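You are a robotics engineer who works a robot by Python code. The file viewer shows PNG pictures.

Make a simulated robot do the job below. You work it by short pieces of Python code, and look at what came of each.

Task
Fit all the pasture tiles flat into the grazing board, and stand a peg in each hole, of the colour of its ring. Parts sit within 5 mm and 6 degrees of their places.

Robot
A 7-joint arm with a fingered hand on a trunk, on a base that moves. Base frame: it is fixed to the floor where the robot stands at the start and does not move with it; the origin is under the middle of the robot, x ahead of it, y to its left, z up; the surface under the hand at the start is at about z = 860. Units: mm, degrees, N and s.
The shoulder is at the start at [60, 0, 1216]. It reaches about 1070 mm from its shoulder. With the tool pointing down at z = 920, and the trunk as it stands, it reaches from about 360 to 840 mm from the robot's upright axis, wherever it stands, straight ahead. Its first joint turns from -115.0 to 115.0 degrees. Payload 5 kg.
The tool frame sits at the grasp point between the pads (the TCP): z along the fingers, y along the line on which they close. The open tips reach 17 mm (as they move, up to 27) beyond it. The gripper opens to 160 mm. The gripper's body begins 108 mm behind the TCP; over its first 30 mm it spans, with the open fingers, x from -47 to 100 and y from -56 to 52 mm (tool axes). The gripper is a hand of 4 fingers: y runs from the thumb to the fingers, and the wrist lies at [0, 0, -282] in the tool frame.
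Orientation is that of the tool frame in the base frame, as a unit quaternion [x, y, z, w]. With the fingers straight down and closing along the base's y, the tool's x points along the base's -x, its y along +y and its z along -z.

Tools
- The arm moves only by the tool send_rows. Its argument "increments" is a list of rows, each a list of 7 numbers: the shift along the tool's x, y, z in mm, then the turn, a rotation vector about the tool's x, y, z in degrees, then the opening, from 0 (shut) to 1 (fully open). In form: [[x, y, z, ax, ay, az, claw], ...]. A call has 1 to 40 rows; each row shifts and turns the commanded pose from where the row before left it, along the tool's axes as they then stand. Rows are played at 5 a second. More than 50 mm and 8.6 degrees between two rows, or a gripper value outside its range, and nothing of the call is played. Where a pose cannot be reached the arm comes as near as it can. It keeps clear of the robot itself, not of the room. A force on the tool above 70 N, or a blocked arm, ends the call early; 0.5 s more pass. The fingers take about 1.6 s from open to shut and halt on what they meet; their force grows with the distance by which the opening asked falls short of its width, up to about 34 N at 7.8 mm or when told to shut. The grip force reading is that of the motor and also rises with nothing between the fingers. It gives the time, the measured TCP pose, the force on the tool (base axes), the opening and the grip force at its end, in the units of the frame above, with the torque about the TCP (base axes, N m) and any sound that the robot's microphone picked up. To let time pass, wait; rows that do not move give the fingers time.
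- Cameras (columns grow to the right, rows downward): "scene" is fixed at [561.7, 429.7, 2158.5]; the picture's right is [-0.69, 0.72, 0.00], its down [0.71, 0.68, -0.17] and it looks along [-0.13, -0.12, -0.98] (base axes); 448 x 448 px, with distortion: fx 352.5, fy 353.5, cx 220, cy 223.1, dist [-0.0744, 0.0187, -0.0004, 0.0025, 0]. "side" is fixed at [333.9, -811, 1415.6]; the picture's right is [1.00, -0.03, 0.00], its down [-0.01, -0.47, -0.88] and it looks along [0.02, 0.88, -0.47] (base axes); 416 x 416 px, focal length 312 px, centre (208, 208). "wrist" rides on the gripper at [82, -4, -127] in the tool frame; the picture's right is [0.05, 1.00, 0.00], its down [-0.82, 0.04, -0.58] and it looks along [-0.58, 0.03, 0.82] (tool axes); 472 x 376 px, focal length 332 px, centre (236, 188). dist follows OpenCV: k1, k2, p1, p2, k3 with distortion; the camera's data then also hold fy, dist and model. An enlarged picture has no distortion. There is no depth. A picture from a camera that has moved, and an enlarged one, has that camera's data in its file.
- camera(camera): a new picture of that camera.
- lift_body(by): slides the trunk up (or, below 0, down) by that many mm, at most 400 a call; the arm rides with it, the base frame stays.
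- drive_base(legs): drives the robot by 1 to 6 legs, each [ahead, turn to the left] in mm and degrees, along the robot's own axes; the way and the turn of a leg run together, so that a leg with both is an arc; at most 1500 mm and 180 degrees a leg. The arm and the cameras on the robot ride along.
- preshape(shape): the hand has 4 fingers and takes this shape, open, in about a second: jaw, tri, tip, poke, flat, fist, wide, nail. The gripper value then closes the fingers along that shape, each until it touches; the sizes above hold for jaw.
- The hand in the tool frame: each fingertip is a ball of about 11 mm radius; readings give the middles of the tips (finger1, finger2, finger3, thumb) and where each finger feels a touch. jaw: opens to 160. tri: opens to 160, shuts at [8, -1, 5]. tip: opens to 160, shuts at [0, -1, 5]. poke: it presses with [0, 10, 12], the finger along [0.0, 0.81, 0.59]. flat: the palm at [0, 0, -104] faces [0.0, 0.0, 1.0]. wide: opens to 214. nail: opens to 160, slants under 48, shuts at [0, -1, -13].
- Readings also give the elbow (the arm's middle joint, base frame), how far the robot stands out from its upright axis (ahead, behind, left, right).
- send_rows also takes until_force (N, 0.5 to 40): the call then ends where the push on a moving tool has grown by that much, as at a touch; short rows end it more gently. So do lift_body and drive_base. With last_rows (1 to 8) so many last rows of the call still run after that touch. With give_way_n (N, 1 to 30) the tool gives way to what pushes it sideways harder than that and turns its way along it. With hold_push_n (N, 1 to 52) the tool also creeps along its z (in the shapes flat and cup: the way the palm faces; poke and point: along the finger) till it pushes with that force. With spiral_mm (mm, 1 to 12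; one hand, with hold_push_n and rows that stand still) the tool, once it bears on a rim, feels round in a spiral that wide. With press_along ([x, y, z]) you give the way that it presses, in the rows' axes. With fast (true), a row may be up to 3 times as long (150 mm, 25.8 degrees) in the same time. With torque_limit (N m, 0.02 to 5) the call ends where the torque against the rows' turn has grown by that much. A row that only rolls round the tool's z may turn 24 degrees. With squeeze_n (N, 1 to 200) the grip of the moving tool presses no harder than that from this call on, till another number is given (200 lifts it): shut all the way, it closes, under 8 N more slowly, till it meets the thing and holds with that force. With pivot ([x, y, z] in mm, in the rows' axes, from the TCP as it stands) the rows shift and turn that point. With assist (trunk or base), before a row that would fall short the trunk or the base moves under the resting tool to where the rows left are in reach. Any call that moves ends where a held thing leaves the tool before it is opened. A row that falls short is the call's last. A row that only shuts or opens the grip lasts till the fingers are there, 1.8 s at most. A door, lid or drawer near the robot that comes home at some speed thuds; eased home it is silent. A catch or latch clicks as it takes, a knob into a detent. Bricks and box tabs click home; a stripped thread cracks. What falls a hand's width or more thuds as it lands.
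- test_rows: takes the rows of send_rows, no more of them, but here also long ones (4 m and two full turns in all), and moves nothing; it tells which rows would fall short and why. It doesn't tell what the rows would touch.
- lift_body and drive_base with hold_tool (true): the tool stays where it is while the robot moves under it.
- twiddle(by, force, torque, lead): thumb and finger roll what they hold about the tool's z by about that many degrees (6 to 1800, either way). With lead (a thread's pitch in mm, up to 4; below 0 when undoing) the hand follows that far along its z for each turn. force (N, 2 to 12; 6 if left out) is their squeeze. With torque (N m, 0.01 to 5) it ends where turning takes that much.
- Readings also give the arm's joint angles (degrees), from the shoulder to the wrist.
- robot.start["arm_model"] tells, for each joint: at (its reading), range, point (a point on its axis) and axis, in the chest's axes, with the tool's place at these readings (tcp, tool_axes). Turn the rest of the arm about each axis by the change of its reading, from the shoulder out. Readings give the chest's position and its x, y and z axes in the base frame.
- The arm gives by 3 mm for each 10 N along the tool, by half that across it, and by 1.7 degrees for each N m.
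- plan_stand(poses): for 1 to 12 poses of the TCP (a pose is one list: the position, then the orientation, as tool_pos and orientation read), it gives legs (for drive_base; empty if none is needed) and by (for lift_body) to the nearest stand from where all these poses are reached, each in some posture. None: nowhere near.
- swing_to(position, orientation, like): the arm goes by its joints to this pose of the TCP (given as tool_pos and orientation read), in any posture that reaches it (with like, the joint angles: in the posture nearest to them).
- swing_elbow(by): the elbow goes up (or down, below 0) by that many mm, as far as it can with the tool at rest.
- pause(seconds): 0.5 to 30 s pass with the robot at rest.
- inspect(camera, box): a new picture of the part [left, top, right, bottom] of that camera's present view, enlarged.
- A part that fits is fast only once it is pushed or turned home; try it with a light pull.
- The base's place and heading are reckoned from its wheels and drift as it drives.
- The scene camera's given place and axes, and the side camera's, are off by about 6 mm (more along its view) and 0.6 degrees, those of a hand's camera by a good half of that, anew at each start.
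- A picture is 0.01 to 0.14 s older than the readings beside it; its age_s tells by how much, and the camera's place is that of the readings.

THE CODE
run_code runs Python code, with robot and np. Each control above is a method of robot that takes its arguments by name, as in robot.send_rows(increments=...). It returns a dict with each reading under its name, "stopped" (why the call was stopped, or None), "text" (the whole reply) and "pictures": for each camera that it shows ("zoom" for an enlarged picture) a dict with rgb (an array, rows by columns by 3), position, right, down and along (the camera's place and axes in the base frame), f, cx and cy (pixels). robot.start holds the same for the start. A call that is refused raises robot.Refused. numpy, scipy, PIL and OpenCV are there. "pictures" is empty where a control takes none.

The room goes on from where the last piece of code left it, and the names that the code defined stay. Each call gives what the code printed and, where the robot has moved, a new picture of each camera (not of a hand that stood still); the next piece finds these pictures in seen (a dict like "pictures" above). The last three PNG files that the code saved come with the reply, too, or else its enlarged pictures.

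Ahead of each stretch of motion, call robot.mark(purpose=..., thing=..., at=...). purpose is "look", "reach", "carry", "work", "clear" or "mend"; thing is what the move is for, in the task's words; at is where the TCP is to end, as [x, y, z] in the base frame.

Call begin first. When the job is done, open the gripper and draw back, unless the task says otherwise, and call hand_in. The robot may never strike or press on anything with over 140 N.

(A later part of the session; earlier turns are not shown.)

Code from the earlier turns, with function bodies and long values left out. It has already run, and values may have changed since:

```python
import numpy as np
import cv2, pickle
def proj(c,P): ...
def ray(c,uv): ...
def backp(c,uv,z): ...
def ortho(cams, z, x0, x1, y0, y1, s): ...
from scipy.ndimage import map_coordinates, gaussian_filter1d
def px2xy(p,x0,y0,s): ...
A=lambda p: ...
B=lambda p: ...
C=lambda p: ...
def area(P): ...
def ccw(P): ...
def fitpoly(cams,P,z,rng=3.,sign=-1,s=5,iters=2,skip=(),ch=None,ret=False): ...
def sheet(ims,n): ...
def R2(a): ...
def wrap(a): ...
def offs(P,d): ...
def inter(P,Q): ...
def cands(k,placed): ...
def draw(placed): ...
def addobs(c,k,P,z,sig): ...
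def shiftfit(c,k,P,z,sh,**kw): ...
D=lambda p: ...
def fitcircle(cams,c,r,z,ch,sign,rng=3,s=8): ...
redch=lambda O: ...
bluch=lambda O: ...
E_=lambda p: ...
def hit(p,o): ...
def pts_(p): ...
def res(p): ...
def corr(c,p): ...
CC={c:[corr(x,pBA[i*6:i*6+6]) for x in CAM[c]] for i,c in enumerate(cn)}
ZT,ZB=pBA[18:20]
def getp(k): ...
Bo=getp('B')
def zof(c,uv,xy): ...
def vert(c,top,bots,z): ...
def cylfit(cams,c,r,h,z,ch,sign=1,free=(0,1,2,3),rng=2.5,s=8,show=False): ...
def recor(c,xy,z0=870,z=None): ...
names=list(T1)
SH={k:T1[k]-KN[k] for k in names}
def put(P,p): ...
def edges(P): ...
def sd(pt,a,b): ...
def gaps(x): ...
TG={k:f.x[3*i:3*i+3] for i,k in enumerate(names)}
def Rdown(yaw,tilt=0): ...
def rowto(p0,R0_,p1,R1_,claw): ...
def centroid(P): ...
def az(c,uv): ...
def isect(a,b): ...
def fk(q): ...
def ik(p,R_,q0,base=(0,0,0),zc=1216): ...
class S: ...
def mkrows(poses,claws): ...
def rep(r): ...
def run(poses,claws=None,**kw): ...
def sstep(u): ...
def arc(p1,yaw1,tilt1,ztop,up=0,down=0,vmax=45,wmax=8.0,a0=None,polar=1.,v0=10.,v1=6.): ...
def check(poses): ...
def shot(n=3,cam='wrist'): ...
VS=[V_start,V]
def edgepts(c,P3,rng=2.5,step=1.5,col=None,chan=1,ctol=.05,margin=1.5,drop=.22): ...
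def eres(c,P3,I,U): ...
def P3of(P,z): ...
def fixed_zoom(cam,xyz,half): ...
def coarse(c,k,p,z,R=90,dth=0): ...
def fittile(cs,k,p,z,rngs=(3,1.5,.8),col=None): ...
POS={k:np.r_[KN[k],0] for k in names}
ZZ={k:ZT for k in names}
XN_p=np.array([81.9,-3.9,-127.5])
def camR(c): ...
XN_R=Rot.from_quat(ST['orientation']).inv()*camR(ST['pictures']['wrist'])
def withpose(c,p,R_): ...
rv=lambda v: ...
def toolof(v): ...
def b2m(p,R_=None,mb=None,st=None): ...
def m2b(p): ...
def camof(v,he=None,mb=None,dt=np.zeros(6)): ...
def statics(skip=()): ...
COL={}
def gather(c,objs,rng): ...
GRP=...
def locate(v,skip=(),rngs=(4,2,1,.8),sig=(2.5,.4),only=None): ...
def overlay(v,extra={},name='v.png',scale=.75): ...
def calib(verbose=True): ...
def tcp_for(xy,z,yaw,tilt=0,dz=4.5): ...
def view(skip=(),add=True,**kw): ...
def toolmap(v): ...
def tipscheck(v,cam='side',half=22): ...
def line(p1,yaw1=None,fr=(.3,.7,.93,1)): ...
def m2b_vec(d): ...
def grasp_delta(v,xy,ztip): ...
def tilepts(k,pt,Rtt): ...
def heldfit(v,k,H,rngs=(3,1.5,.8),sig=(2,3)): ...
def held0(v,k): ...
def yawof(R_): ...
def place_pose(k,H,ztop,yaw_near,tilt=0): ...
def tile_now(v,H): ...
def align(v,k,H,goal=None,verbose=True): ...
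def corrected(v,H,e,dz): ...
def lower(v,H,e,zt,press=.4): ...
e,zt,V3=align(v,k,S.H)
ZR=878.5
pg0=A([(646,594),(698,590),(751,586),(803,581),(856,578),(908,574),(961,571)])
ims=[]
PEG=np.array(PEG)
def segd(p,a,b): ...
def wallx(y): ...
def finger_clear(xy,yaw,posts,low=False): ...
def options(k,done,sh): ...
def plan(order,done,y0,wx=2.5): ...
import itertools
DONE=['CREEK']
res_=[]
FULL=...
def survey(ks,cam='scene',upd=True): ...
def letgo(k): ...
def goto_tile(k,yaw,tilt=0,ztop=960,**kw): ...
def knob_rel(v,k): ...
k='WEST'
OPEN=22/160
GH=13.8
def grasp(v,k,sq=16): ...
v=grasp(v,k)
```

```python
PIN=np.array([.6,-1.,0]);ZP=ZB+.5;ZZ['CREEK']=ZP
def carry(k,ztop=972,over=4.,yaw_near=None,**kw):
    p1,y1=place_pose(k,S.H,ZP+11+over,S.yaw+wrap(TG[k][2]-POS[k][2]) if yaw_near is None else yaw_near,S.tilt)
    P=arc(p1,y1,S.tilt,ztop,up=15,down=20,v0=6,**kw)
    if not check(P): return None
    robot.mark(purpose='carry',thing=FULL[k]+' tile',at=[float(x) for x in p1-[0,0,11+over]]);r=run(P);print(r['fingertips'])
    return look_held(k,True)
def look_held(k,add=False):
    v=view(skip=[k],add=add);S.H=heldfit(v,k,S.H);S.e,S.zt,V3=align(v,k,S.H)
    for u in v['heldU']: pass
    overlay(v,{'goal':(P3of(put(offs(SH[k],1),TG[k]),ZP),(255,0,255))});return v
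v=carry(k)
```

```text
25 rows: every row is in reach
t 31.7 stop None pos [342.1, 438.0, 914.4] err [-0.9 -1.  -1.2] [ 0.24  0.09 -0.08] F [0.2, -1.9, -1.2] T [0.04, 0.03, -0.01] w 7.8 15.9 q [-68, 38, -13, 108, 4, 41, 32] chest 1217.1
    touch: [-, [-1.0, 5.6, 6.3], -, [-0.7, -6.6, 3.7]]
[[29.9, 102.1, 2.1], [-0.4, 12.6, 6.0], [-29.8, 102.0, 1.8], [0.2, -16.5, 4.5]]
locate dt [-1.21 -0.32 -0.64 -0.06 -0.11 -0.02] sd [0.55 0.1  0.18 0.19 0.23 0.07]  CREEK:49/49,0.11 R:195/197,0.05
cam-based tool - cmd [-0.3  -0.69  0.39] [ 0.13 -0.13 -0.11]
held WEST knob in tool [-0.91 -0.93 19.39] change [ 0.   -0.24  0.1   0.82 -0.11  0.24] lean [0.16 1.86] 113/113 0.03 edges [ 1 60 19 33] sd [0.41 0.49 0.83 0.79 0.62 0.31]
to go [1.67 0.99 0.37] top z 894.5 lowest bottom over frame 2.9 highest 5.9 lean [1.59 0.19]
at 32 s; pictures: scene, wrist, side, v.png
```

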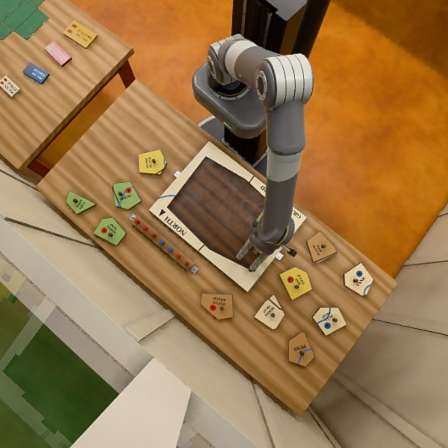

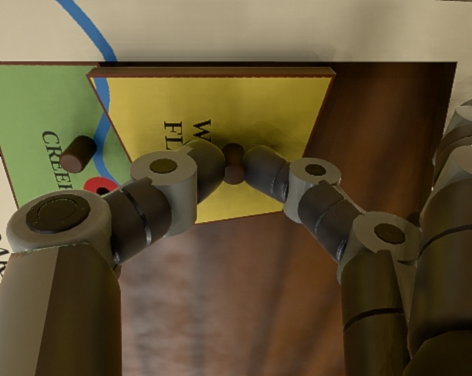

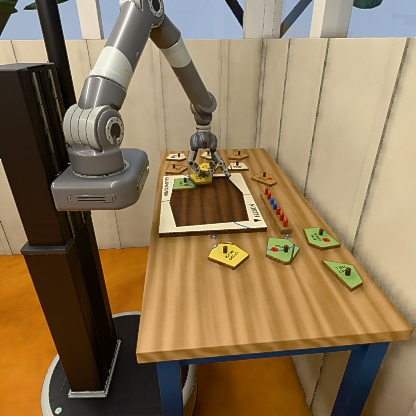

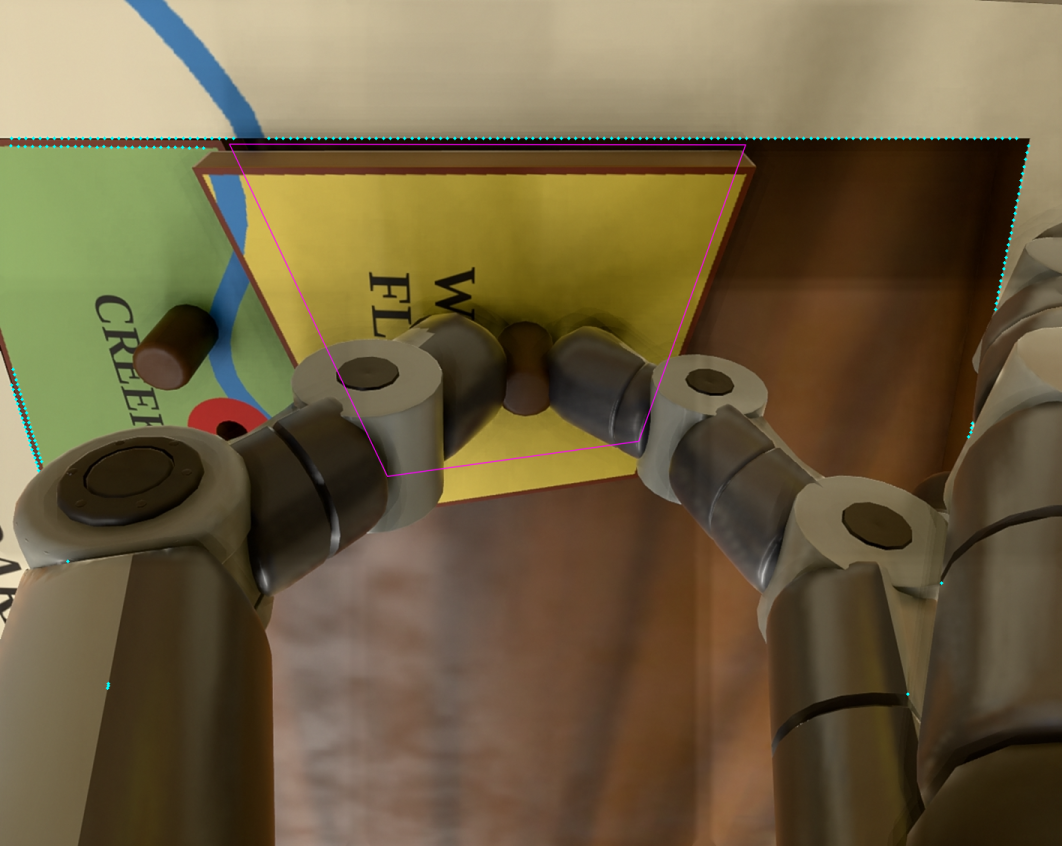

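```python
MASK=np.ones((1128,1416),np.uint8)
for pl in ([(0,500),(20,445),(100,418),(230,425),(245,395),(240,360),(280,333),(360,325),(385,303),(480,305),(510,345),(505,410),(448,465),(446,510),(390,540),(280,600),(280,846),(0,846)],
 [(545,350),(580,320),(650,322),(700,350),(770,352),(828,385),(828,420),(870,475),(930,460),(975,465),(965,330),(975,240),(1020,205),(1062,205),(1062,846),(765,846),(755,600),(680,505),(635,490),(632,455),(550,405)]):
    cv2.fillPoly(MASK,[np.int32(np.array(pl)/.75)],0)
def colok(g,v):
    R_,G,B_=v[...,0],v[...,1]+1e-6,v[...,2];r,b=R_/G,B_/G
    return {'y':(r>1.0)&(r<1.36)&(b<.66)&(G>60),'g':(r<.97)&(r>.65)&(b<.72)&(G>50),'c':(r>1.0)&(r<1.27)&(b>.58)&(b<.98)&(G>75),'f':(r>.98)&(r<1.27)&(b>.58)&(b<.99)&(G>75),'t':(r>1.2)&(r<1.68)&(b>.2)&(b<.78)&(G>45)}[g]
def edgepts(c,P3,rng=2.5,step=1.5,col=None,chan=1,margin=1.5,drop=.2):
    g_=col;rgb=c['rgb'];h,w=rgb.shape[:2];N=np.cross(P3[1]-P3[0],P3[2]-P3[1]);N=N/np.linalg.norm(N)*np.sign(N[2])
    ds=np.arange(-rng-1.6,rng+1.6+.01,.05);I=[];U=[];near=w>1000
    for i in range(len(P3)):
        a,b=P3[i],P3[(i+1)%len(P3)];l=np.linalg.norm(b-a);t=(b-a)/l;n=np.cross(t,N)
        ts=np.arange(margin,l-margin,step);pts=a+ts[:,None,None]*t+ds[None,:,None]*n
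        dep=((pts-c['position'])@c['along']).min(1);uv=proj(c,pts)
        ok=(dep>20)&(uv[...,0].min(1)>2)&(uv[...,0].max(1)<w-2)&(uv[...,1].min(1)>2)&(uv[...,1].max(1)<h-2)
        if near: ok&=dep<330
        if not ok.any(): continue
        v=0
        for o_ in(-.4,0,.4):
            u2=(proj(c,pts[ok]+o_*t)-.5).astype(np.float32);v=v+cv2.remap(rgb,u2[...,0],u2[...,1],cv2.INTER_LINEAR).astype(float)/3
        base=a+ts[ok,None]*t
        g=-gaussian_filter1d(v[...,chan],3,axis=1,order=1,mode='nearest')
        vi=np.roll(gaussian_filter1d(v,4,axis=1,mode='nearest'),22,axis=1);vo=np.roll(v,-10,axis=1)
        good=colok(g_,vi)&(vo[...,chan]<(1-drop)*vi[...,chan])&(abs(ds)<=rng)
        if near and g_!='f': good&=vo[...,0]>1.35*vo[...,1]
        if near and g_=='f' and chan==1: good&=vo[...,1]<.6*vi[...,1]
        sc_=np.where(good,g,0);k_=sc_.argmax(1)
        for j,kk in enumerate(k_):
            if sc_[j,kk]<=0 or g[j,kk]<g[j,kk-1] or g[j,kk]<g[j,kk+1]: continue
            dd=.5*(g[j,kk-1]-g[j,kk+1])/(g[j,kk-1]-2*g[j,kk]+g[j,kk+1]-1e-9);u=proj(c,base[j]+(ds[kk]+.05*dd)*n)
            if near and not(MASK if c.get('mask') is None else c['mask'])[int(u[1]),int(u[0])]: continue
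            I.append(i);U.append(u)
    return np.array(I,int),np.array(U).reshape(-1,2)
COL={g:g for g in 'ygtcf'}
def survey(ks,cam='scene',upd=True):
    for m in ks:
        c=fixed_zoom(cam,[*POS[m][:2],ZZ[m]],37);p,q,sd_=fittile([c],m,POS[m],ZZ[m],rngs=(1.8,1,.8) if m in DONE else (3,1.5,.8),col=GRP[m])
        print(' ',m,'moved',(p-POS[m]).round(2),('off place '+str((p-TG[m]).round(2))) if m in DONE else '',q,sd_)
        if upd and q>.55: POS[m]=p
def measure_held(v,k):
    v['mask']=None;S.H=heldfit(v,k,S.H)
    m=MASK.copy();c=withpose(v,XN_p+S.he[:3],rv(S.he[3:])*XN_R);Q=offs(SH[k],1.3)
    pts=np.vstack([S.H[0]+S.H[1].apply(np.c_[Q,np.full(len(Q),z)]) for z in(0,-11)]);cv2.fillConvexPoly(m,cv2.convexHull(np.int32(proj(c,pts))),0)
    v['mask']=m;locate(v,[k]);v['mask']=None
    S.e,S.zt,V3=align(v,k,S.H)
    overlay(v,{'goal':(P3of(put(offs(SH[k],1),TG[k]),ZP),(255,0,255)),'held':(V3,(0,0,255))})
def look_held(k,add=False):
    v=shot();v['stand']=S.stand;v['cmd']=(S.p.copy(),S.yaw,S.tilt);measure_held(v,k);S.v=v
    if add: VS.append(v)
    return v
measure_held(v,k)
survey(['HAY','OAK','BULL','PENS','SOUTH'],upd=False)
```

```text
held WEST knob in tool [-0.87 -0.87 19.3 ] change [ 0.04  0.06 -0.09  0.07  0.06  0.02] lean [0.1  1.93] 133/133 0.02 edges [24 65 13 31] sd [0.13 0.17 0.26 0.72 0.25 0.26]
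locate dt [-1.11 -0.32 -0.64 -0.06 -0.06 -0.03] sd [0.74 0.16 0.24 0.33 0.33 0.09]  CREEK:43/43,0.10 R:164/165,0.04
to go [1.53 0.94 0.4 ] top z 894.6 lowest bottom over frame 3.0 highest 6.1 lean [1.72 0.13]
  HAY moved [ 0.  0. -0.]  0.97 0.04
  OAK moved [ 0.  0. -0.]  0.93 0.06
  BULL moved [-0.  0. -0.]  0.93 0.06
  PENS moved [ 0. -0.  0.]  0.92 0.04
  SOUTH moved [ 0. -0. -0.]  0.97 0.11
at 32 s; pictures: v.png
```

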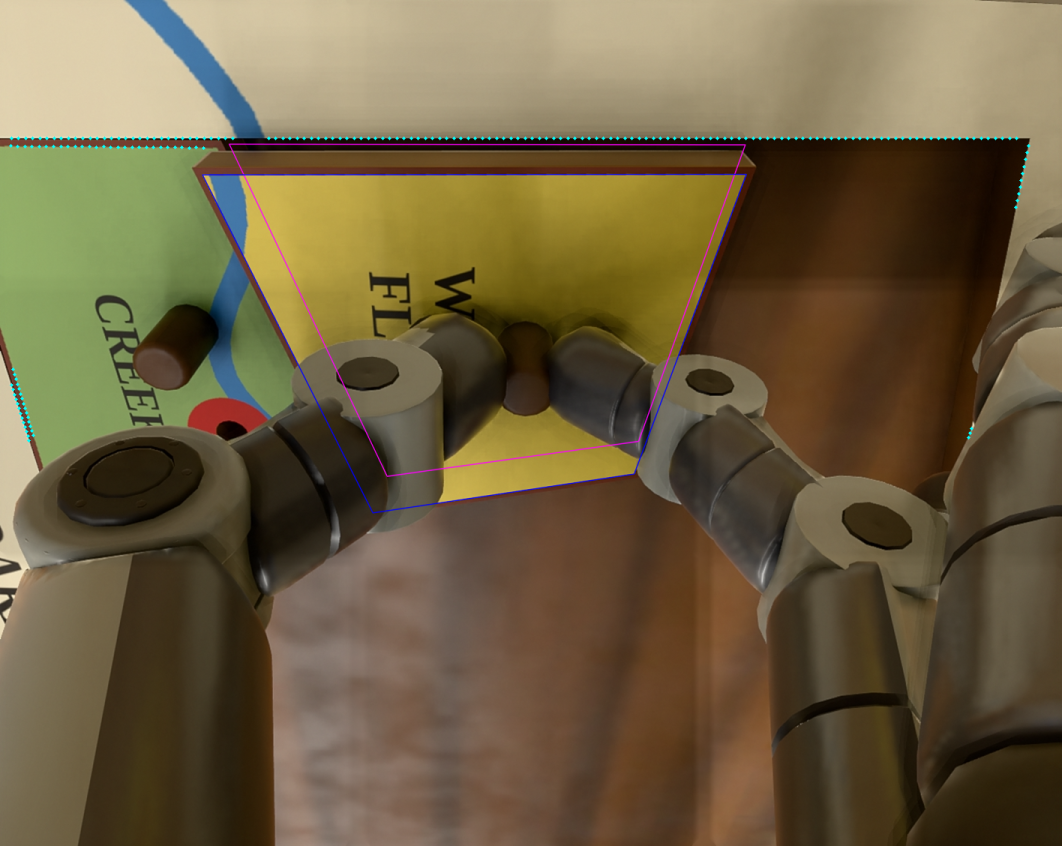

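```python
def lower(k,press=.2):
    v=S.v;p1,y1=corrected(v,S.H,S.e,0);D=S.zt-ZP+press;p0,y0=S.p.copy(),S.yaw
    P=[(np.r_[p0[:2]+a*(p1[:2]-p0[:2]),p0[2]-b*D],y0+a*(y1-y0),S.tilt) for a,b in((.6,.02),(1,.06),(1,.14),(1,.33),(1,.58),(1,.8),(1,.94),(1,1))]
    r=run(P,until_force=6)
    return look_held(k)
v=lower(k)
```

```text
t 33.8 stop None pos [344.0, 440.2, 900.9] err [-0.5  0.2  0.2] [ 0.08 -0.08  0.  ] F [0.4, 0.6, -0.4] T [0.0, -0.03, -0.03] w 7.8 16.5 q [-67, 40, -12, 108, 4, 39, 32] chest 1217.1
    touch: [-, [-1.1, 5.8, 5.7], -, [-0.8, -6.2, 3.9]]
held WEST knob in tool [-0.85 -0.72 19.28] change [ 0.02  0.15 -0.02 -0.51  0.1  -0.15] lean [-0.    1.41] 133/133 0.02 edges [24 65 13 31] sd [0.13 0.17 0.27 0.71 0.25 0.26]
locate dt [ 0.32 -0.29  1.41  0.02 -0.07  0.01] sd [0.57 0.34 0.94 0.36 0.37 0.11]  CREEK:42/42,0.04 R:63/63,0.02 B:8/8,0.01
to go [-1.39 -0.57 -0.23] top z 880.9 lowest bottom over frame -10.3 highest -8.1 lean [1.2  0.07]
at 34 s; pictures: scene, wrist, side, v.png
```

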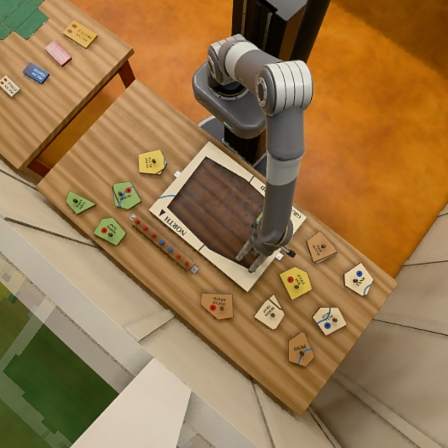

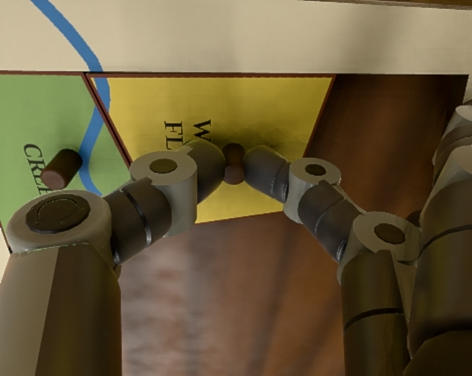

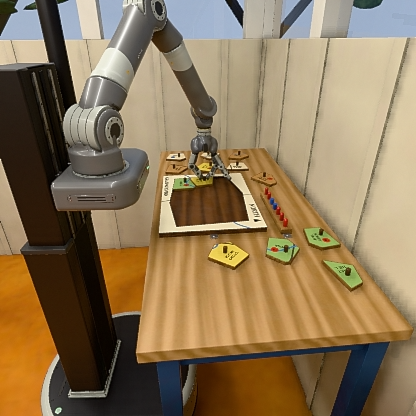

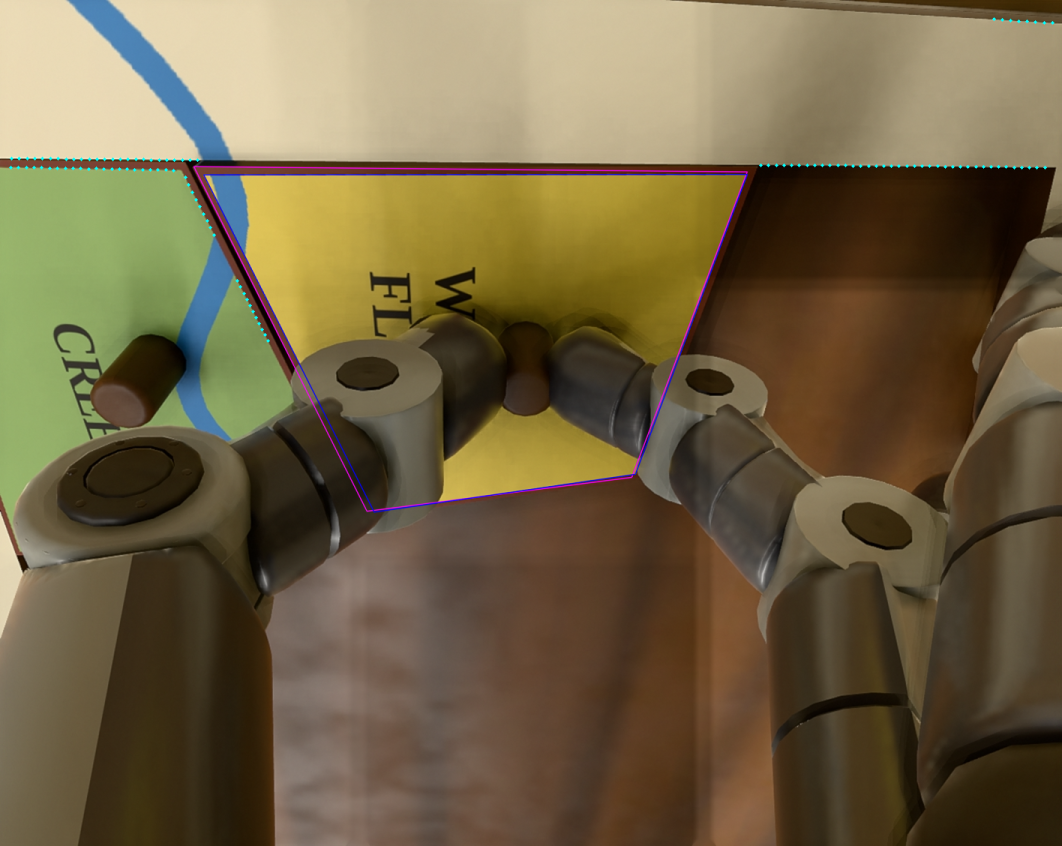

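```python
def seat(k,e=None,dz=None):
    e=S.e if e is None else e;dz=-(S.zt-ZP) if dz is None else dz
    p1,y1=corrected(S.v,S.H,e,dz);run(line(p1,y1,fr=(.6,1)));return look_held(k)
v=seat(k,np.array([-1.2,-.3,-.15]),-.9)
```

```text
t 34.4 stop None pos [343.7, 439.7, 900.6] err [0.4 0.  0.8] [ 0.   -0.16  0.15] F [0.6, -0.2, 0.6] T [0.0, -0.05, 0.01] w 7.8 15.8 q [-67, 40, -12, 108, 4, 39, 32] chest 1217.1
    touch: [-, [-1.5, 6.1, 6.1], -, [-1.1, -7.0, 3.5]]
held WEST knob in tool [-0.91 -0.45 19.23] change [-0.06  0.27 -0.06 -0.97 -0.19  0.02] lean [0.19 0.45] 135/135 0.03 edges [24 65 14 32] sd [0.14 0.16 0.28 0.69 0.25 0.26]
locate dt [ 0.49  0.11  0.63  0.   -0.05  0.03] sd [0.53 0.3  0.82 0.37 0.37 0.11]  CREEK:40/40,0.04 R:64/64,0.02 B:12/12,0.01
to go [-0.91 -0.42 -0.23] top z 880.4 lowest bottom over frame -10.1 highest -9.7 lean [0.13 0.14]
at 34 s; pictures: scene, wrist, side, v.png
```

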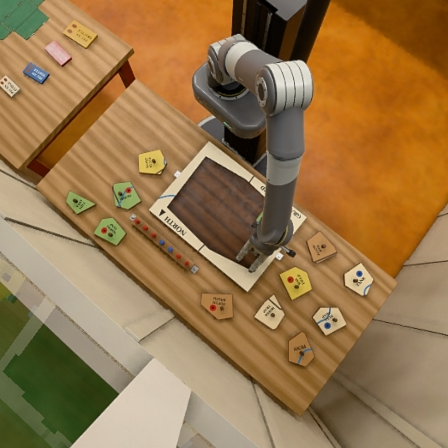

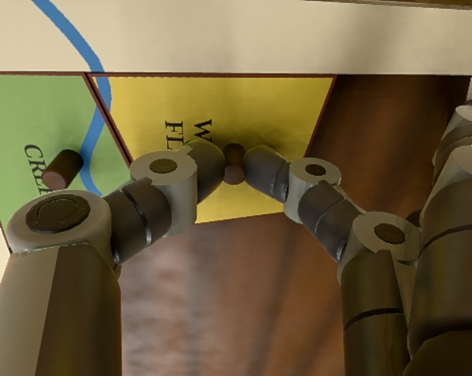

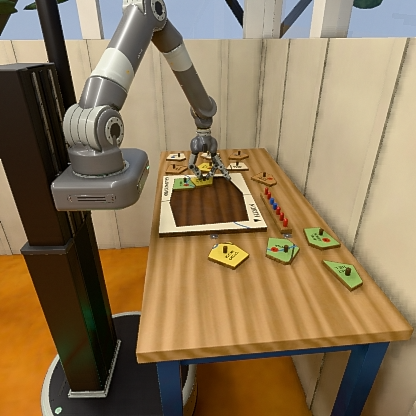

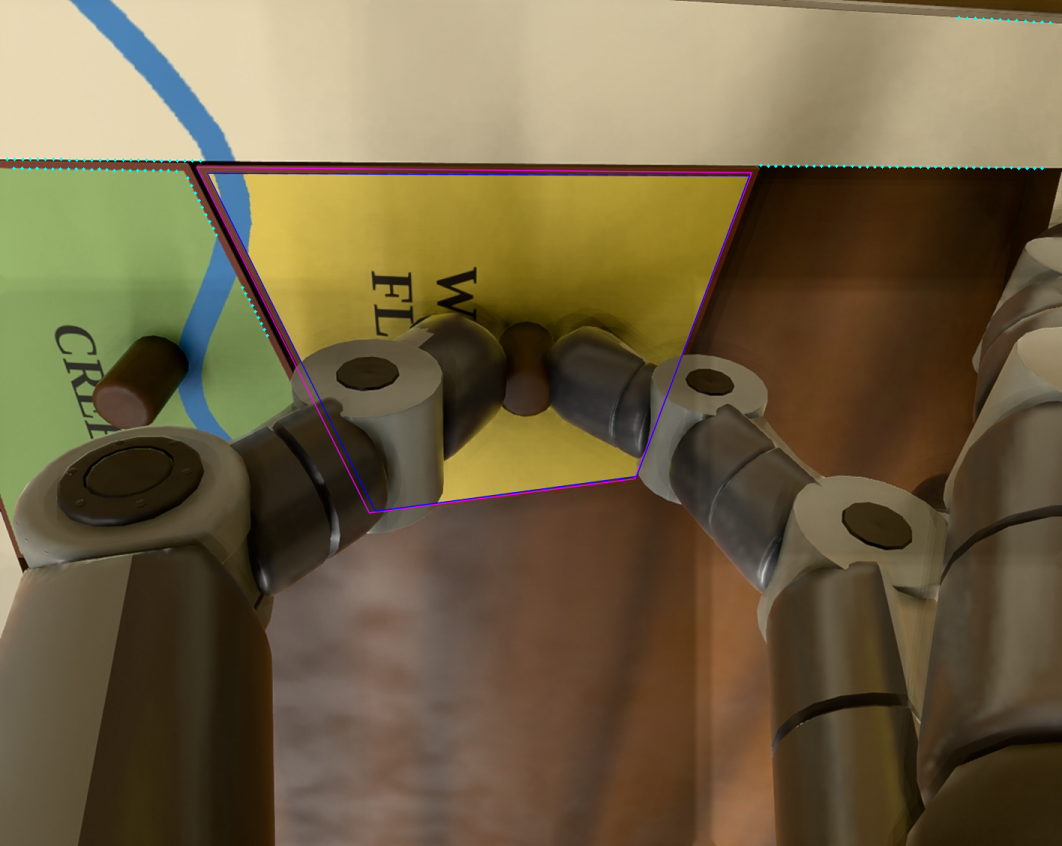

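```python
def letgo(k,e=None):
    robot.mark(purpose='clear',thing=FULL.get(k,k)+(' tile' if k in FULL else ''),at=[float(x) for x in S.p+[0,0,22]])
    if k in FULL:
        POS[k]=TG[k]-(S.goal_off if hasattr(S,'goal_off') else 0)*0-S.e+(0 if e is None else e);ZZ[k]=ZP
        if k not in DONE: DONE.append(k)
    if e is None: run([(S.p,S.yaw,S.tilt)],[OPEN])
    else:
        p1,y1=corrected(S.v,S.H,e,0);run([(p1,y1,S.tilt)]*3,[0,0,OPEN])
def next_tile(k,yaw,tilt=0,**kw):
    survey([k]);r=goto_tile(k,yaw,tilt,**kw)
    if r is None: return
    survey(DONE[-1:]+[k]);v=view();knob_rel(v,k);overlay(v);return v
letgo(k,np.array([-.9,-.2,-.1]))
k='PECAN';v=next_tile(k,-80)
```

```text
t 36.0 stop None pos [342.8, 439.8, 899.7] err [ 0.4  0.4 -0.1] [ 0.   -0.16 -0.32] F [0.2, 0.0, -0.2] T [0.03, 0.04, 0.0] w 20.9 0.1 q [-67, 40, -12, 108, 4, 39, 33] chest 1217.1
  PECAN moved [ 0.  0. -0.]  0.86 0.11
19 rows: every row is in reach
t 40.3 stop None pos [397.1, -71.5, 912.3] err [-1.1 -0.4  0.1] [ 0.09 -0.07 -0.02] F [-0.6, -0.2, -0.4] T [0.01, 0.0, -0.01] w 21.0 0.0 q [-2, 24, -14, 139, 14, 21, -45] chest 1217.3
  WEST moved [ 0.04 -0.1  -0.05] off place [0.05 0.11 0.08] 0.91 0.05
  PECAN moved [0.05 0.03 0.08]  0.28 0.12
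locate dt [ 0.15  1.09 -0.26  0.09 -0.05  0.  ] sd [0.13 0.14 0.28 0.21 0.17 0.07]  PECAN:134/135,0.03 HOUSE:16/16,0.03
cam-based tool - cmd [-1.62 -1.71 -0.1 ] [-0.02 -0.12 -0.21]
knob in tool [ 0.94  0.42 38.94]
at 40 s; pictures: scene, wrist, side, v.png
```

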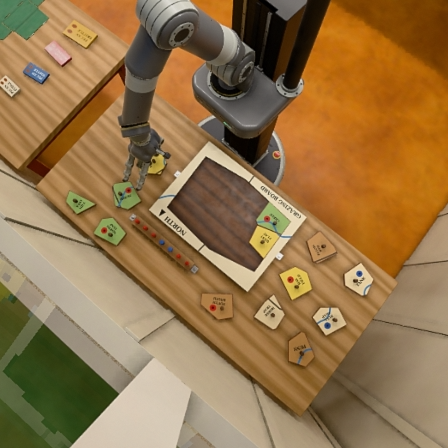

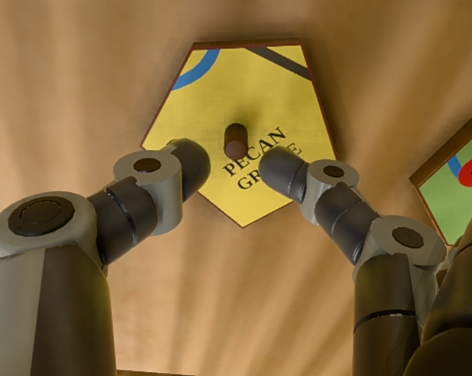

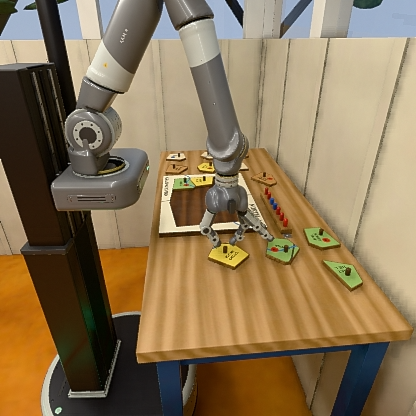

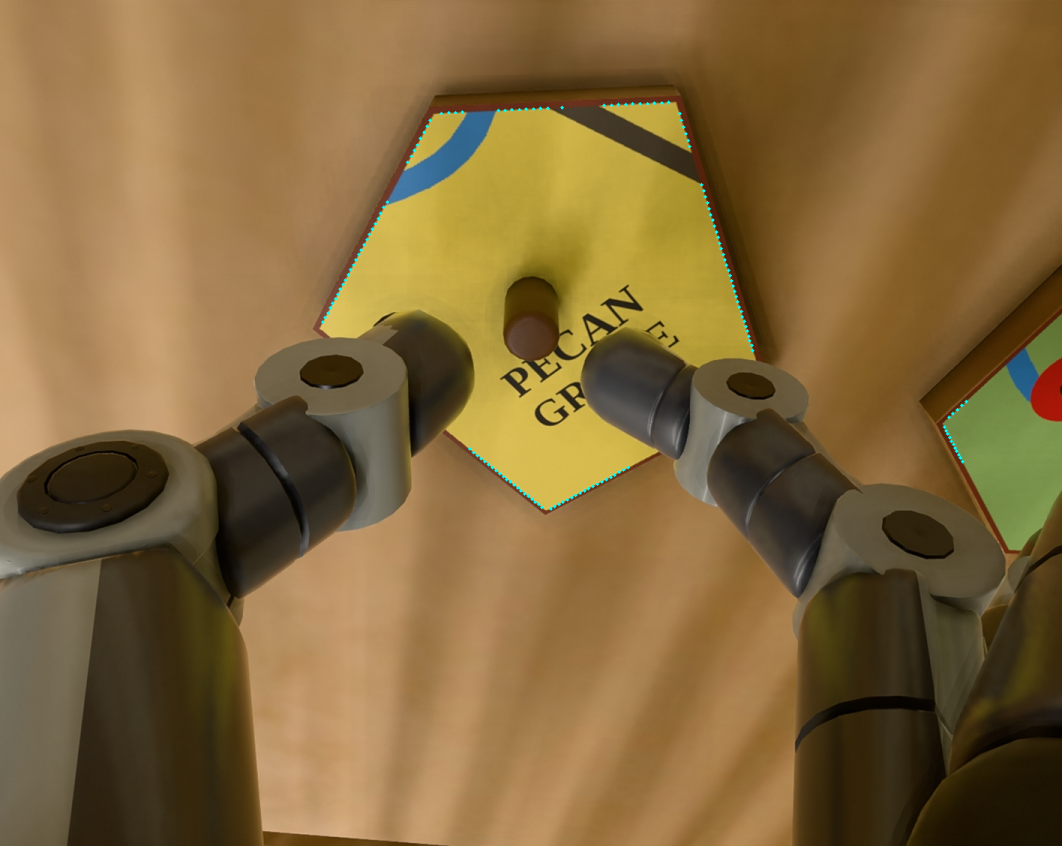

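```python
calib();locate(v)
v=grasp(v,k)
if S.last['grip_force']>10 and abs(S.H[0][0])<3: v=carry(k)
```

```text
he [ 1.01 -0.26 -1.01  0.04 -0.19 -0.26] [0.35 0.38 1.08 0.08 0.08 0.06]
mb {0: array([ 1.2 , -1.09, -1.84, -0.02, -0.02, -0.05])} [0.25 0.24 1.09 0.03 0.05 0.04] cost 11.5
locate dt [ 0.3   0.94 -0.12  0.11 -0.06  0.01] sd [0.13 0.14 0.28 0.21 0.17 0.07]  PECAN:134/135,0.03 HOUSE:16/16,0.03
delta [  1.27   0.68 -20.01]
t 42.6 stop None pos [399.1, -71.5, 891.6] err [-0.3 -1.1 -0.6] [ 0.09 -0.07 -0.02] F [-0.1, 0.5, -0.3] T [-0.02, -0.04, 0.01] w 7.7 15.7 q [1, 27, -12, 139, 16, 18, -46] chest 1217.3
    touch: [-, [0.2, 5.7, 5.4], -, [0.1, -6.8, 4.1]]
locate dt [ 0.36 -0.16 -1.57  0.5  -0.25 -0.23] sd [0.13 0.11 0.3  0.24 0.32 0.14]  PECAN:123/124,0.07
cam-based tool - cmd [-1.33 -0.73  0.76] [-0.04 -0.21 -0.23]
held PECAN knob in tool [ 0.66 -1.43 18.26] change [ 0.    0.05  0.06  0.61 -0.23 -0.06] lean [0.58 1.16] 124/125 0.02 edges [25 29 22 25 23] sd [0.1  0.07 0.33 0.43 0.26 0.14]
24 rows: every row is in reach
t 47.8 stop None pos [270.1, 312.9, 914.7] err [-0.2 -1.1 -0.3] [0.23 0.28 0.18] F [-1.1, -1.0, -1.4] T [0.01, -0.03, -0.02] w 7.6 15.9 q [-91, 31, -38, 134, 36, 32, 138] chest 1217.0
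    touch: [-, [-0.2, 6.2, 5.6], -, [0.5, -6.9, 3.6]]
[[29.6, 95.1, 5.1], [-0.1, 12.7, 6.0], [-29.9, 94.9, 5.2], [-0.6, -17.0, 4.1]]
held PECAN knob in tool [ 0.97 -1.76 18.34] change [ 0.31 -0.32  0.08  1.61  1.11 -0.09] lean [-0.53  2.76] 121/122 0.02 edges [24 30 20 24 23] sd [0.1  0.07 0.34 0.42 0.25 0.14]
locate dt [-0.9   0.1   1.43  0.05 -0.08 -0.01] sd [0.14 0.45 0.35 0.08 0.18 0.07]  WEST:47/47,0.04 CREEK:81/81,0.11 R:86/86,0.03 B:150/150,0.02
to go [ 0.98  0.21 -0.23] top z 895.1 lowest bottom over frame 1.6 highest 7.1 lean [-1.96 -1.86]
at 48 s; pictures: scene, wrist, side, v.png
```

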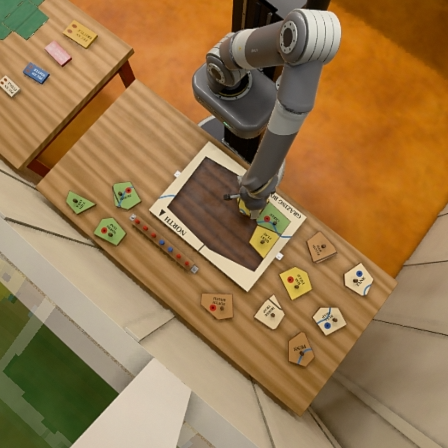

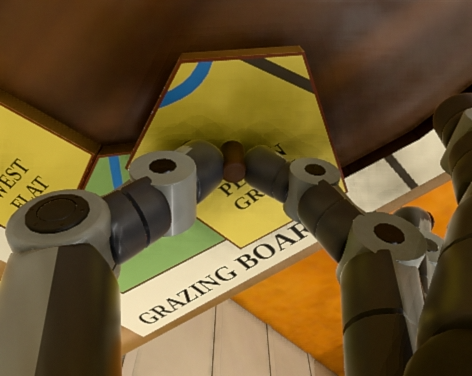

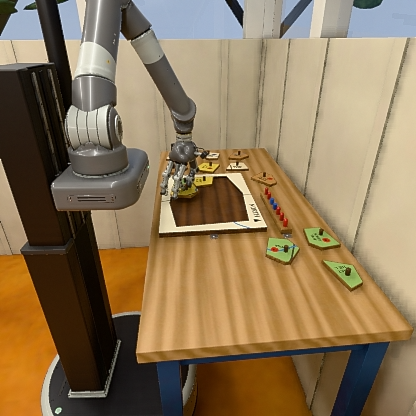

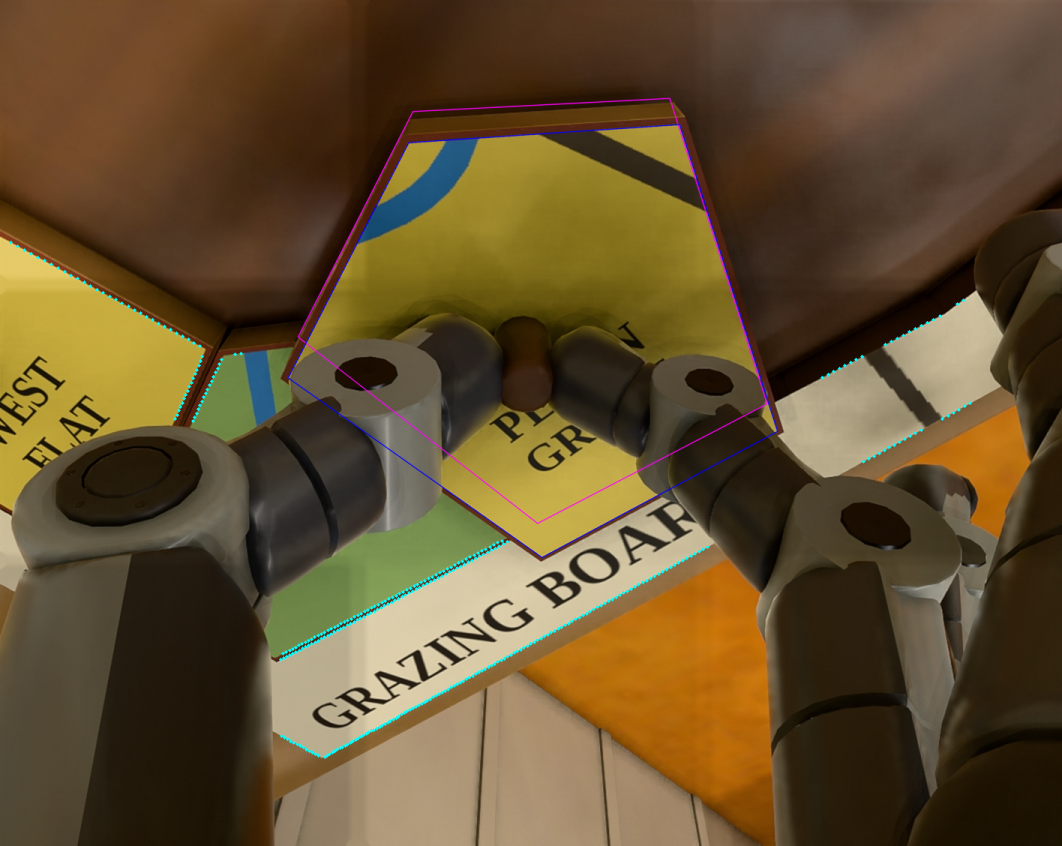

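```python
def lower(k,press=.9,bias=(0,0,0)):
    v=S.v;n=tile_now(v,S.H)[1].apply([0,0,1]);e=S.e+np.r_[-9*n[:2],0]+bias
    p1,y1=corrected(v,S.H,e,0);D=S.zt-ZP+press;p0,y0=S.p.copy(),S.yaw
    P=[(np.r_[p0[:2]+a*(p1[:2]-p0[:2]),p0[2]-b*D],y0+a*(y1-y0),S.tilt) for a,b in((.6,.0),(1,.04),(1,.13),(1,.33),(1,.58),(1,.8),(1,.94),(1,1))]
    r=run(P,until_force=6)
    return look_held(k)
v=lower(k)
```

```text
t 49.9 stop None pos [272.7, 313.9, 898.6] err [ 1.1 -0.6 -0.3] [-0.11  0.04 -0.06] F [0.3, 0.1, 0.6] T [-0.03, 0.03, 0.02] w 7.2 16.0 q [-89, 33, -36, 134, 39, 30, 137] chest 1217.0
    touch: [-, [-0.4, 5.4, 6.2], -, [-0.2, -7.1, 3.8]]
held PECAN knob in tool [ 0.82 -1.26 18.27] change [-0.15  0.49 -0.07 -2.37 -0.61 -0.04] lean [0.08 0.39] 122/123 0.02 edges [25 29 20 25 23] sd [0.1  0.07 0.33 0.42 0.26 0.14]
locate dt [-0.49  1.72 -0.49  0.05 -0.04  0.11] sd [0.16 0.24 0.25 0.07 0.1  0.06]  WEST:33/33,0.05 CREEK:97/97,0.14 R:118/118,0.02 B:133/133,0.02
to go [-0.89 -0.66  0.11] top z 879.4 lowest bottom over frame -11.1 highest -10.8 lean [-0.03 -0.18]
at 50 s; pictures: scene, wrist, side, v.png
```

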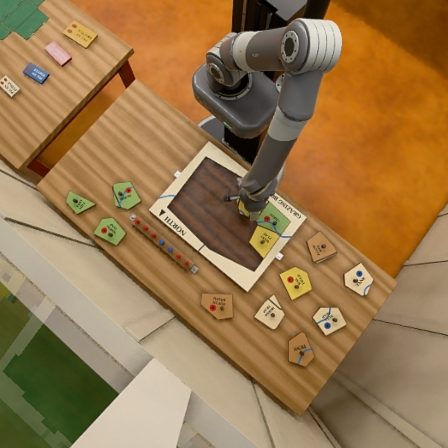

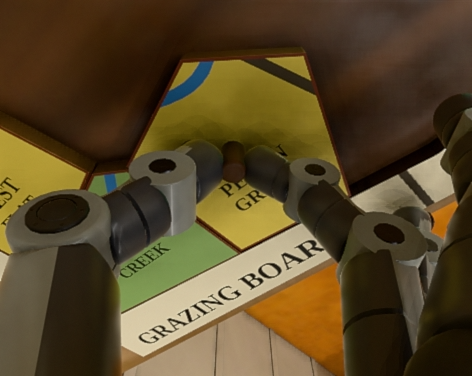

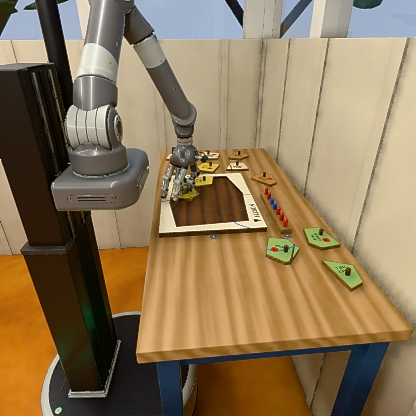

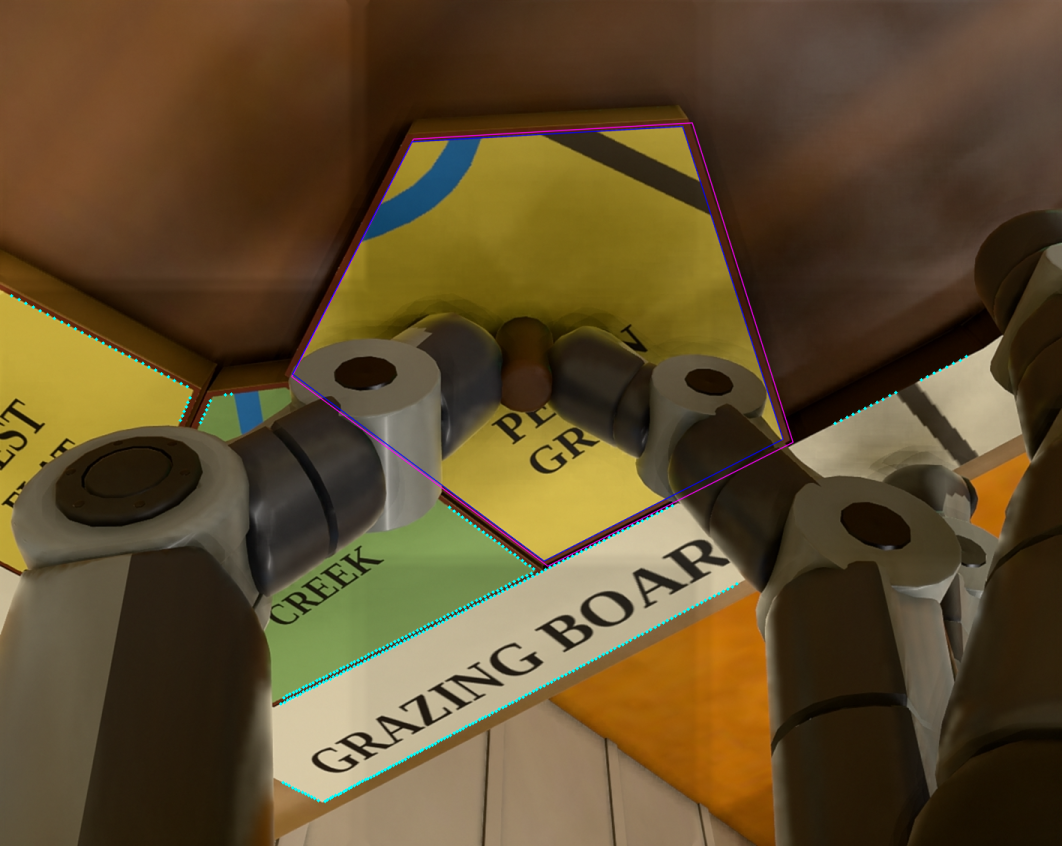

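```python
PEGP={i:np.r_[PEG[i],ZR+(24 if i in(3,4) else 37)] for i in range(7)}
def posts(skip=()):
    o={m:np.r_[POS[m][:2],ZZ[m]+20] for m in names if m not in skip};o.update({i:p for i,p in PEGP.items() if i not in skip});return o
def pathclear(P,held=None,own=()):
    """least room between fingers / held tile and knobs, pegs, frame and wall along a path"""
    seq=[(S.p,S.yaw,S.tilt)]+list(P);ps=posts(skip=([held] if held is not None else []));worst={}
    def note(n,d):
        if d<worst.get(n,(99,))[0]: worst[n]=(round(float(d),1),i)
    for i in range(len(seq)-1):
        for f in np.linspace(0,1,5)[1:]:
            p=seq[i][0]*(1-f)+f*seq[i+1][0];p,Rt=b2m(p,Rdown(seq[i][1]*(1-f)+f*seq[i+1][1],seq[i][2]*(1-f)+f*seq[i+1][2]))
            outer=[(sx,96,5,11) for sx in(-30,30)]+[(sx,110,-3,11) for sx in(-30,30)]+[(sx,122,-11,11) for sx in(-30,30)]
            for nm,bs in(('outer',outer),('tips',[(0,21,6,11),(0,-24,4,14),(0,42,-14,14),(0,-45,-14,16)])):
                for b in bs:
                    q=p+Rt.apply(b[:3])
                    for m,c in ps.items():
                        if nm=='tips' and m in own: continue
                        note(nm,np.hypot(max(0,np.linalg.norm(q[:2]-c[:2])-7.5),max(0,q[2]-c[2]))-b[3])
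                    note('wall',wallx(q[1])-q[0]-b[3])
            for b in((105,0,-135,15),(-60,15,-150,8),(-60,-15,-150,8),(0,0,-150,58),(0,-55,-55,17)):
                q=p+Rt.apply(b[:3]);note('wall',wallx(q[1])-q[0]-b[3])
            if held in SH:
                V3=tilepts(held,p+Rt.apply(S.H[0]),Rt*S.H[1]);zb=V3[:,2].mean()-11;Q=V3[:,:2].astype(np.float32)
                for m,c in ps.items():
                    note('tile',np.hypot(max(0,-cv2.pointPolygonTest(Q,(float(c[0]),float(c[1])),True)-8.5),max(0,zb-3-c[2])))
                note('wall',(wallx(V3[:,1])-V3[:,0]).min())
    print('room',worst);return min([w[0] for w in worst.values()]+[99])
def goto_tile(k,yaw,tilt=0,ztop=960,**kw):
    p1=tcp_for(POS[k],ZT+13.3+21,yaw,tilt,dz=5);P=arc(p1,yaw,tilt,ztop,up=20,down=5,**kw)
    if pathclear(P,own=[k,DONE[-1]])<4 or not check(P): return None
    robot.mark(purpose='reach',thing=FULL[k]+' tile',at=[float(x) for x in p1-[0,0,21]]);return run(P)
def carry(k,ztop=972,over=4.,yaw_near=None,**kw):
    p1,y1=place_pose(k,S.H,ZP+11+over,S.yaw+wrap(TG[k][2]-POS[k][2]) if yaw_near is None else yaw_near,S.tilt)
    P=arc(p1,y1,S.tilt,ztop,up=15,down=20,v0=6,**kw)
    if pathclear(P,held=k)<4 or not check(P): return None
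    robot.mark(purpose='carry',thing=FULL[k]+' tile',at=[float(x) for x in p1-[0,0,11+over]]);r=run(P)
    return look_held(k,True)
letgo(k,np.array([-1.,-.35,0]))
k='EAST';v=next_tile(k,-255)
```

```text
t 51.8 stop None pos [271.1, 313.2, 899.3] err [ 0.5 -0.9  0.4] [-0.11  0.04 -0.06] F [-0.1, 0.1, 0.9] T [0.0, 0.0, 0.0] w 21.2 0.1 q [-89, 33, -36, 134, 39, 30, 137] chest 1217.0
  EAST moved [-0.   -0.01  0.  ]  0.97 0.04
room {'outer': (50.7, 14), 'tips': (25.8, 12), 'wall': (10.7, 21)}
23 rows: every row is in reach
t 56.8 stop None pos [710.9, -179.2, 909.9] err [ 0.3 -1.3 -2.4] [ 0.09 -0.07 -0.14] F [-0.4, 0.3, 0.0] T [-0.02, 0.05, -0.01] w 21.3 0.1 q [-9, 64, -43, 73, 25, 71, 105] chest 1217.0
  PECAN moved [-0.03 -0.67  0.08] off place [-0.13 -0.36 -0.03] 0.86 0.05
  EAST moved [-0.03  0.01 -0.02]  0.68 0.05
locate dt [-1.39  1.47  1.62 -0.   -0.09 -0.04] sd [0.07 0.08 0.19 0.05 0.04 0.02]  NORTH:205/205,0.05 HOUSE:79/79,0.05 EAST:136/136,0.03
cam-based tool - cmd [-0.61 -2.68 -2.68] [ 0.07  0.17 -0.1 ]
knob in tool [-0.04 -3.25 38.24]
at 57 s; pictures: scene, wrist, side, v.png
```

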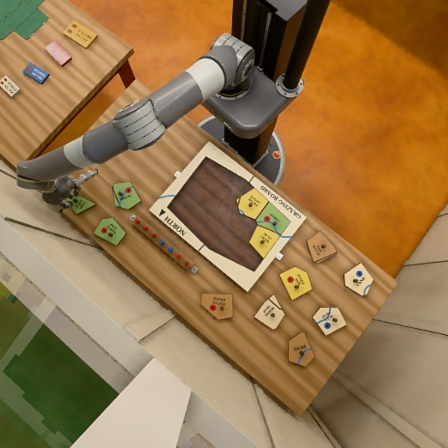

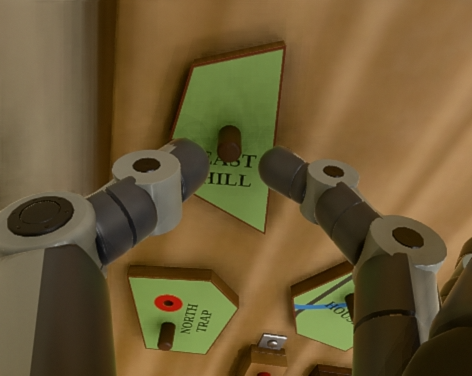

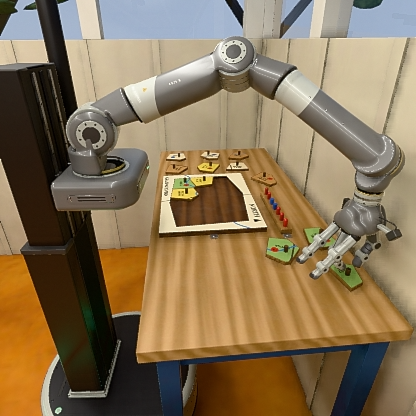

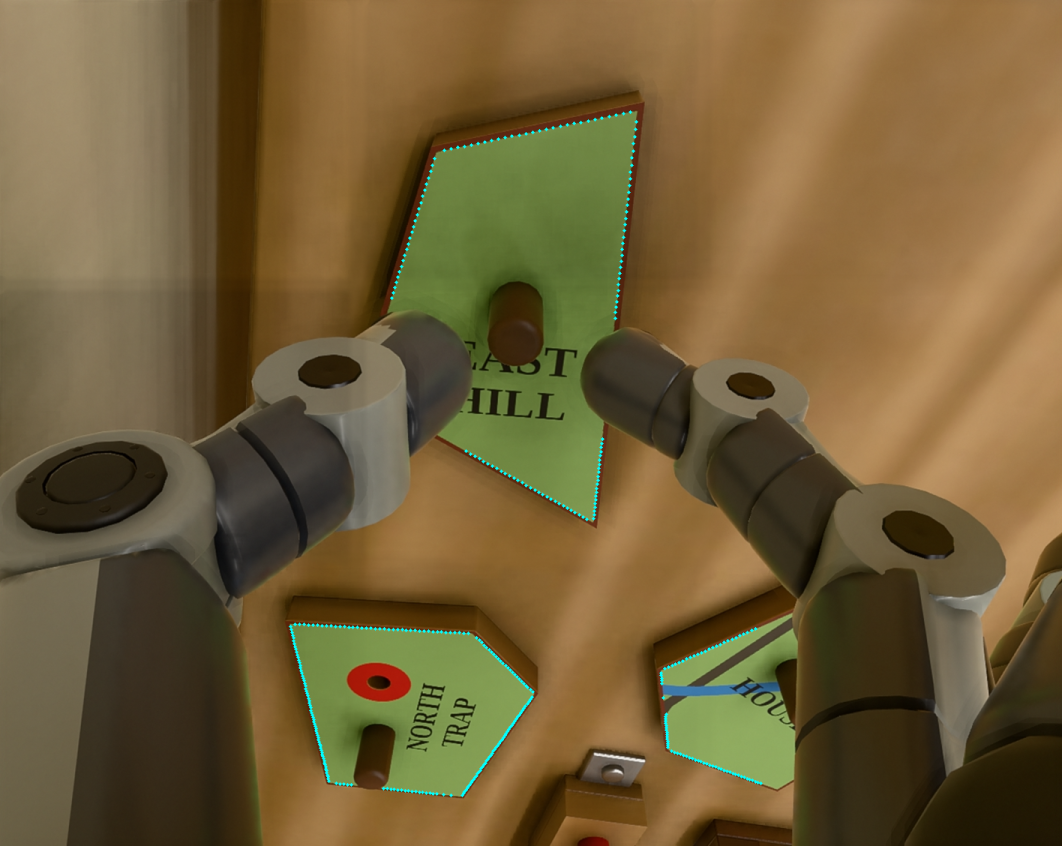

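```python
calib();locate(v)
v=grasp(v,k)
if S.last['grip_force']>10 and abs(S.H[0][0])<3: v=carry(k)
```

```text
he [ 0.61  0.2  -0.48  0.09 -0.2  -0.24] [0.24 0.27 1.05 0.06 0.06 0.05]
mb {0: array([ 0.88, -0.68, -1.02, -0.01, -0.06, -0.05])} [0.2  0.18 1.07 0.03 0.04 0.03] cost 24.0
locate dt [-0.6   0.77  1.24 -0.04 -0.01 -0.02] sd [0.07 0.08 0.19 0.05 0.04 0.02]  NORTH:205/205,0.05 HOUSE:79/79,0.05 EAST:136/136,0.04
delta [  1.54   1.56 -19.96]
t 59.3 stop None pos [711.2, -178.7, 890.3] err [-0.9 -2.4 -2. ] [ 0.09 -0.07 -0.14] F [0.2, 0.2, -0.2] T [0.02, -0.05, 0.02] w 7.8 16.3 q [-8, 65, -42, 72, 26, 70, 106] chest 1217.0
    touch: [-, [-0.8, 7.3, 6.3], -, [0.5, -7.9, 4.1]]
locate dt [-0.48 -0.46 -0.53  0.13  0.31  1.39] sd [0.14 0.13 0.34 0.23 0.35 0.1 ]  EAST:133/133,0.08
cam-based tool - cmd [-0.84 -2.58 -1.24] [ 0.09  0.07 -0.16]
held EAST knob in tool [-0.21 -1.45 18.2 ] change [ 0.13  0.04 -0.27  1.05  0.08  0.09] lean [-0.37  1.31] 134/134 0.02 edges [19 33 54 28] sd [0.15 0.07 0.35 0.55 0.24 0.09]
room {'outer': (70.8, 6), 'wall': (9.4, 0), 'tile': (26.1, 8), 'tips': (45.8, 8)}
18 rows: every row is in reach
t 63.3 stop None pos [357.5, 100.0, 912.7] err [-1.2  0.4 -1.4] [-0.24  0.1  -0.36] F [0.3, -0.2, -0.9] T [-0.02, 0.02, 0.06] w 7.7 15.5 q [-41, 23, -23, 144, 25, 20, 68] chest 1217.0
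    touch: [-, [-0.9, 5.9, 6.0], -, [0.8, -7.7, 4.2]]
held EAST knob in tool [-0.12 -1.49 18.15] change [ 0.09 -0.05 -0.05  0.23 -0.01  0.26] lean [-0.37  1.54] 133/133 0.02 edges [19 32 54 28] sd [0.15 0.07 0.35 0.56 0.24 0.09]
locate dt [-1.72  1.57  0.53  0.07 -0.15  0.16] sd [0.42 0.2  0.46 0.07 0.09 0.04]  R:98/98,0.03 B:195/195,0.04
to go [0.79 0.66 0.63] top z 894.3 lowest bottom over frame 3.0 highest 4.7 lean [-0.24 -1.32]
at 63 s; pictures: scene, wrist, side, v.png
```

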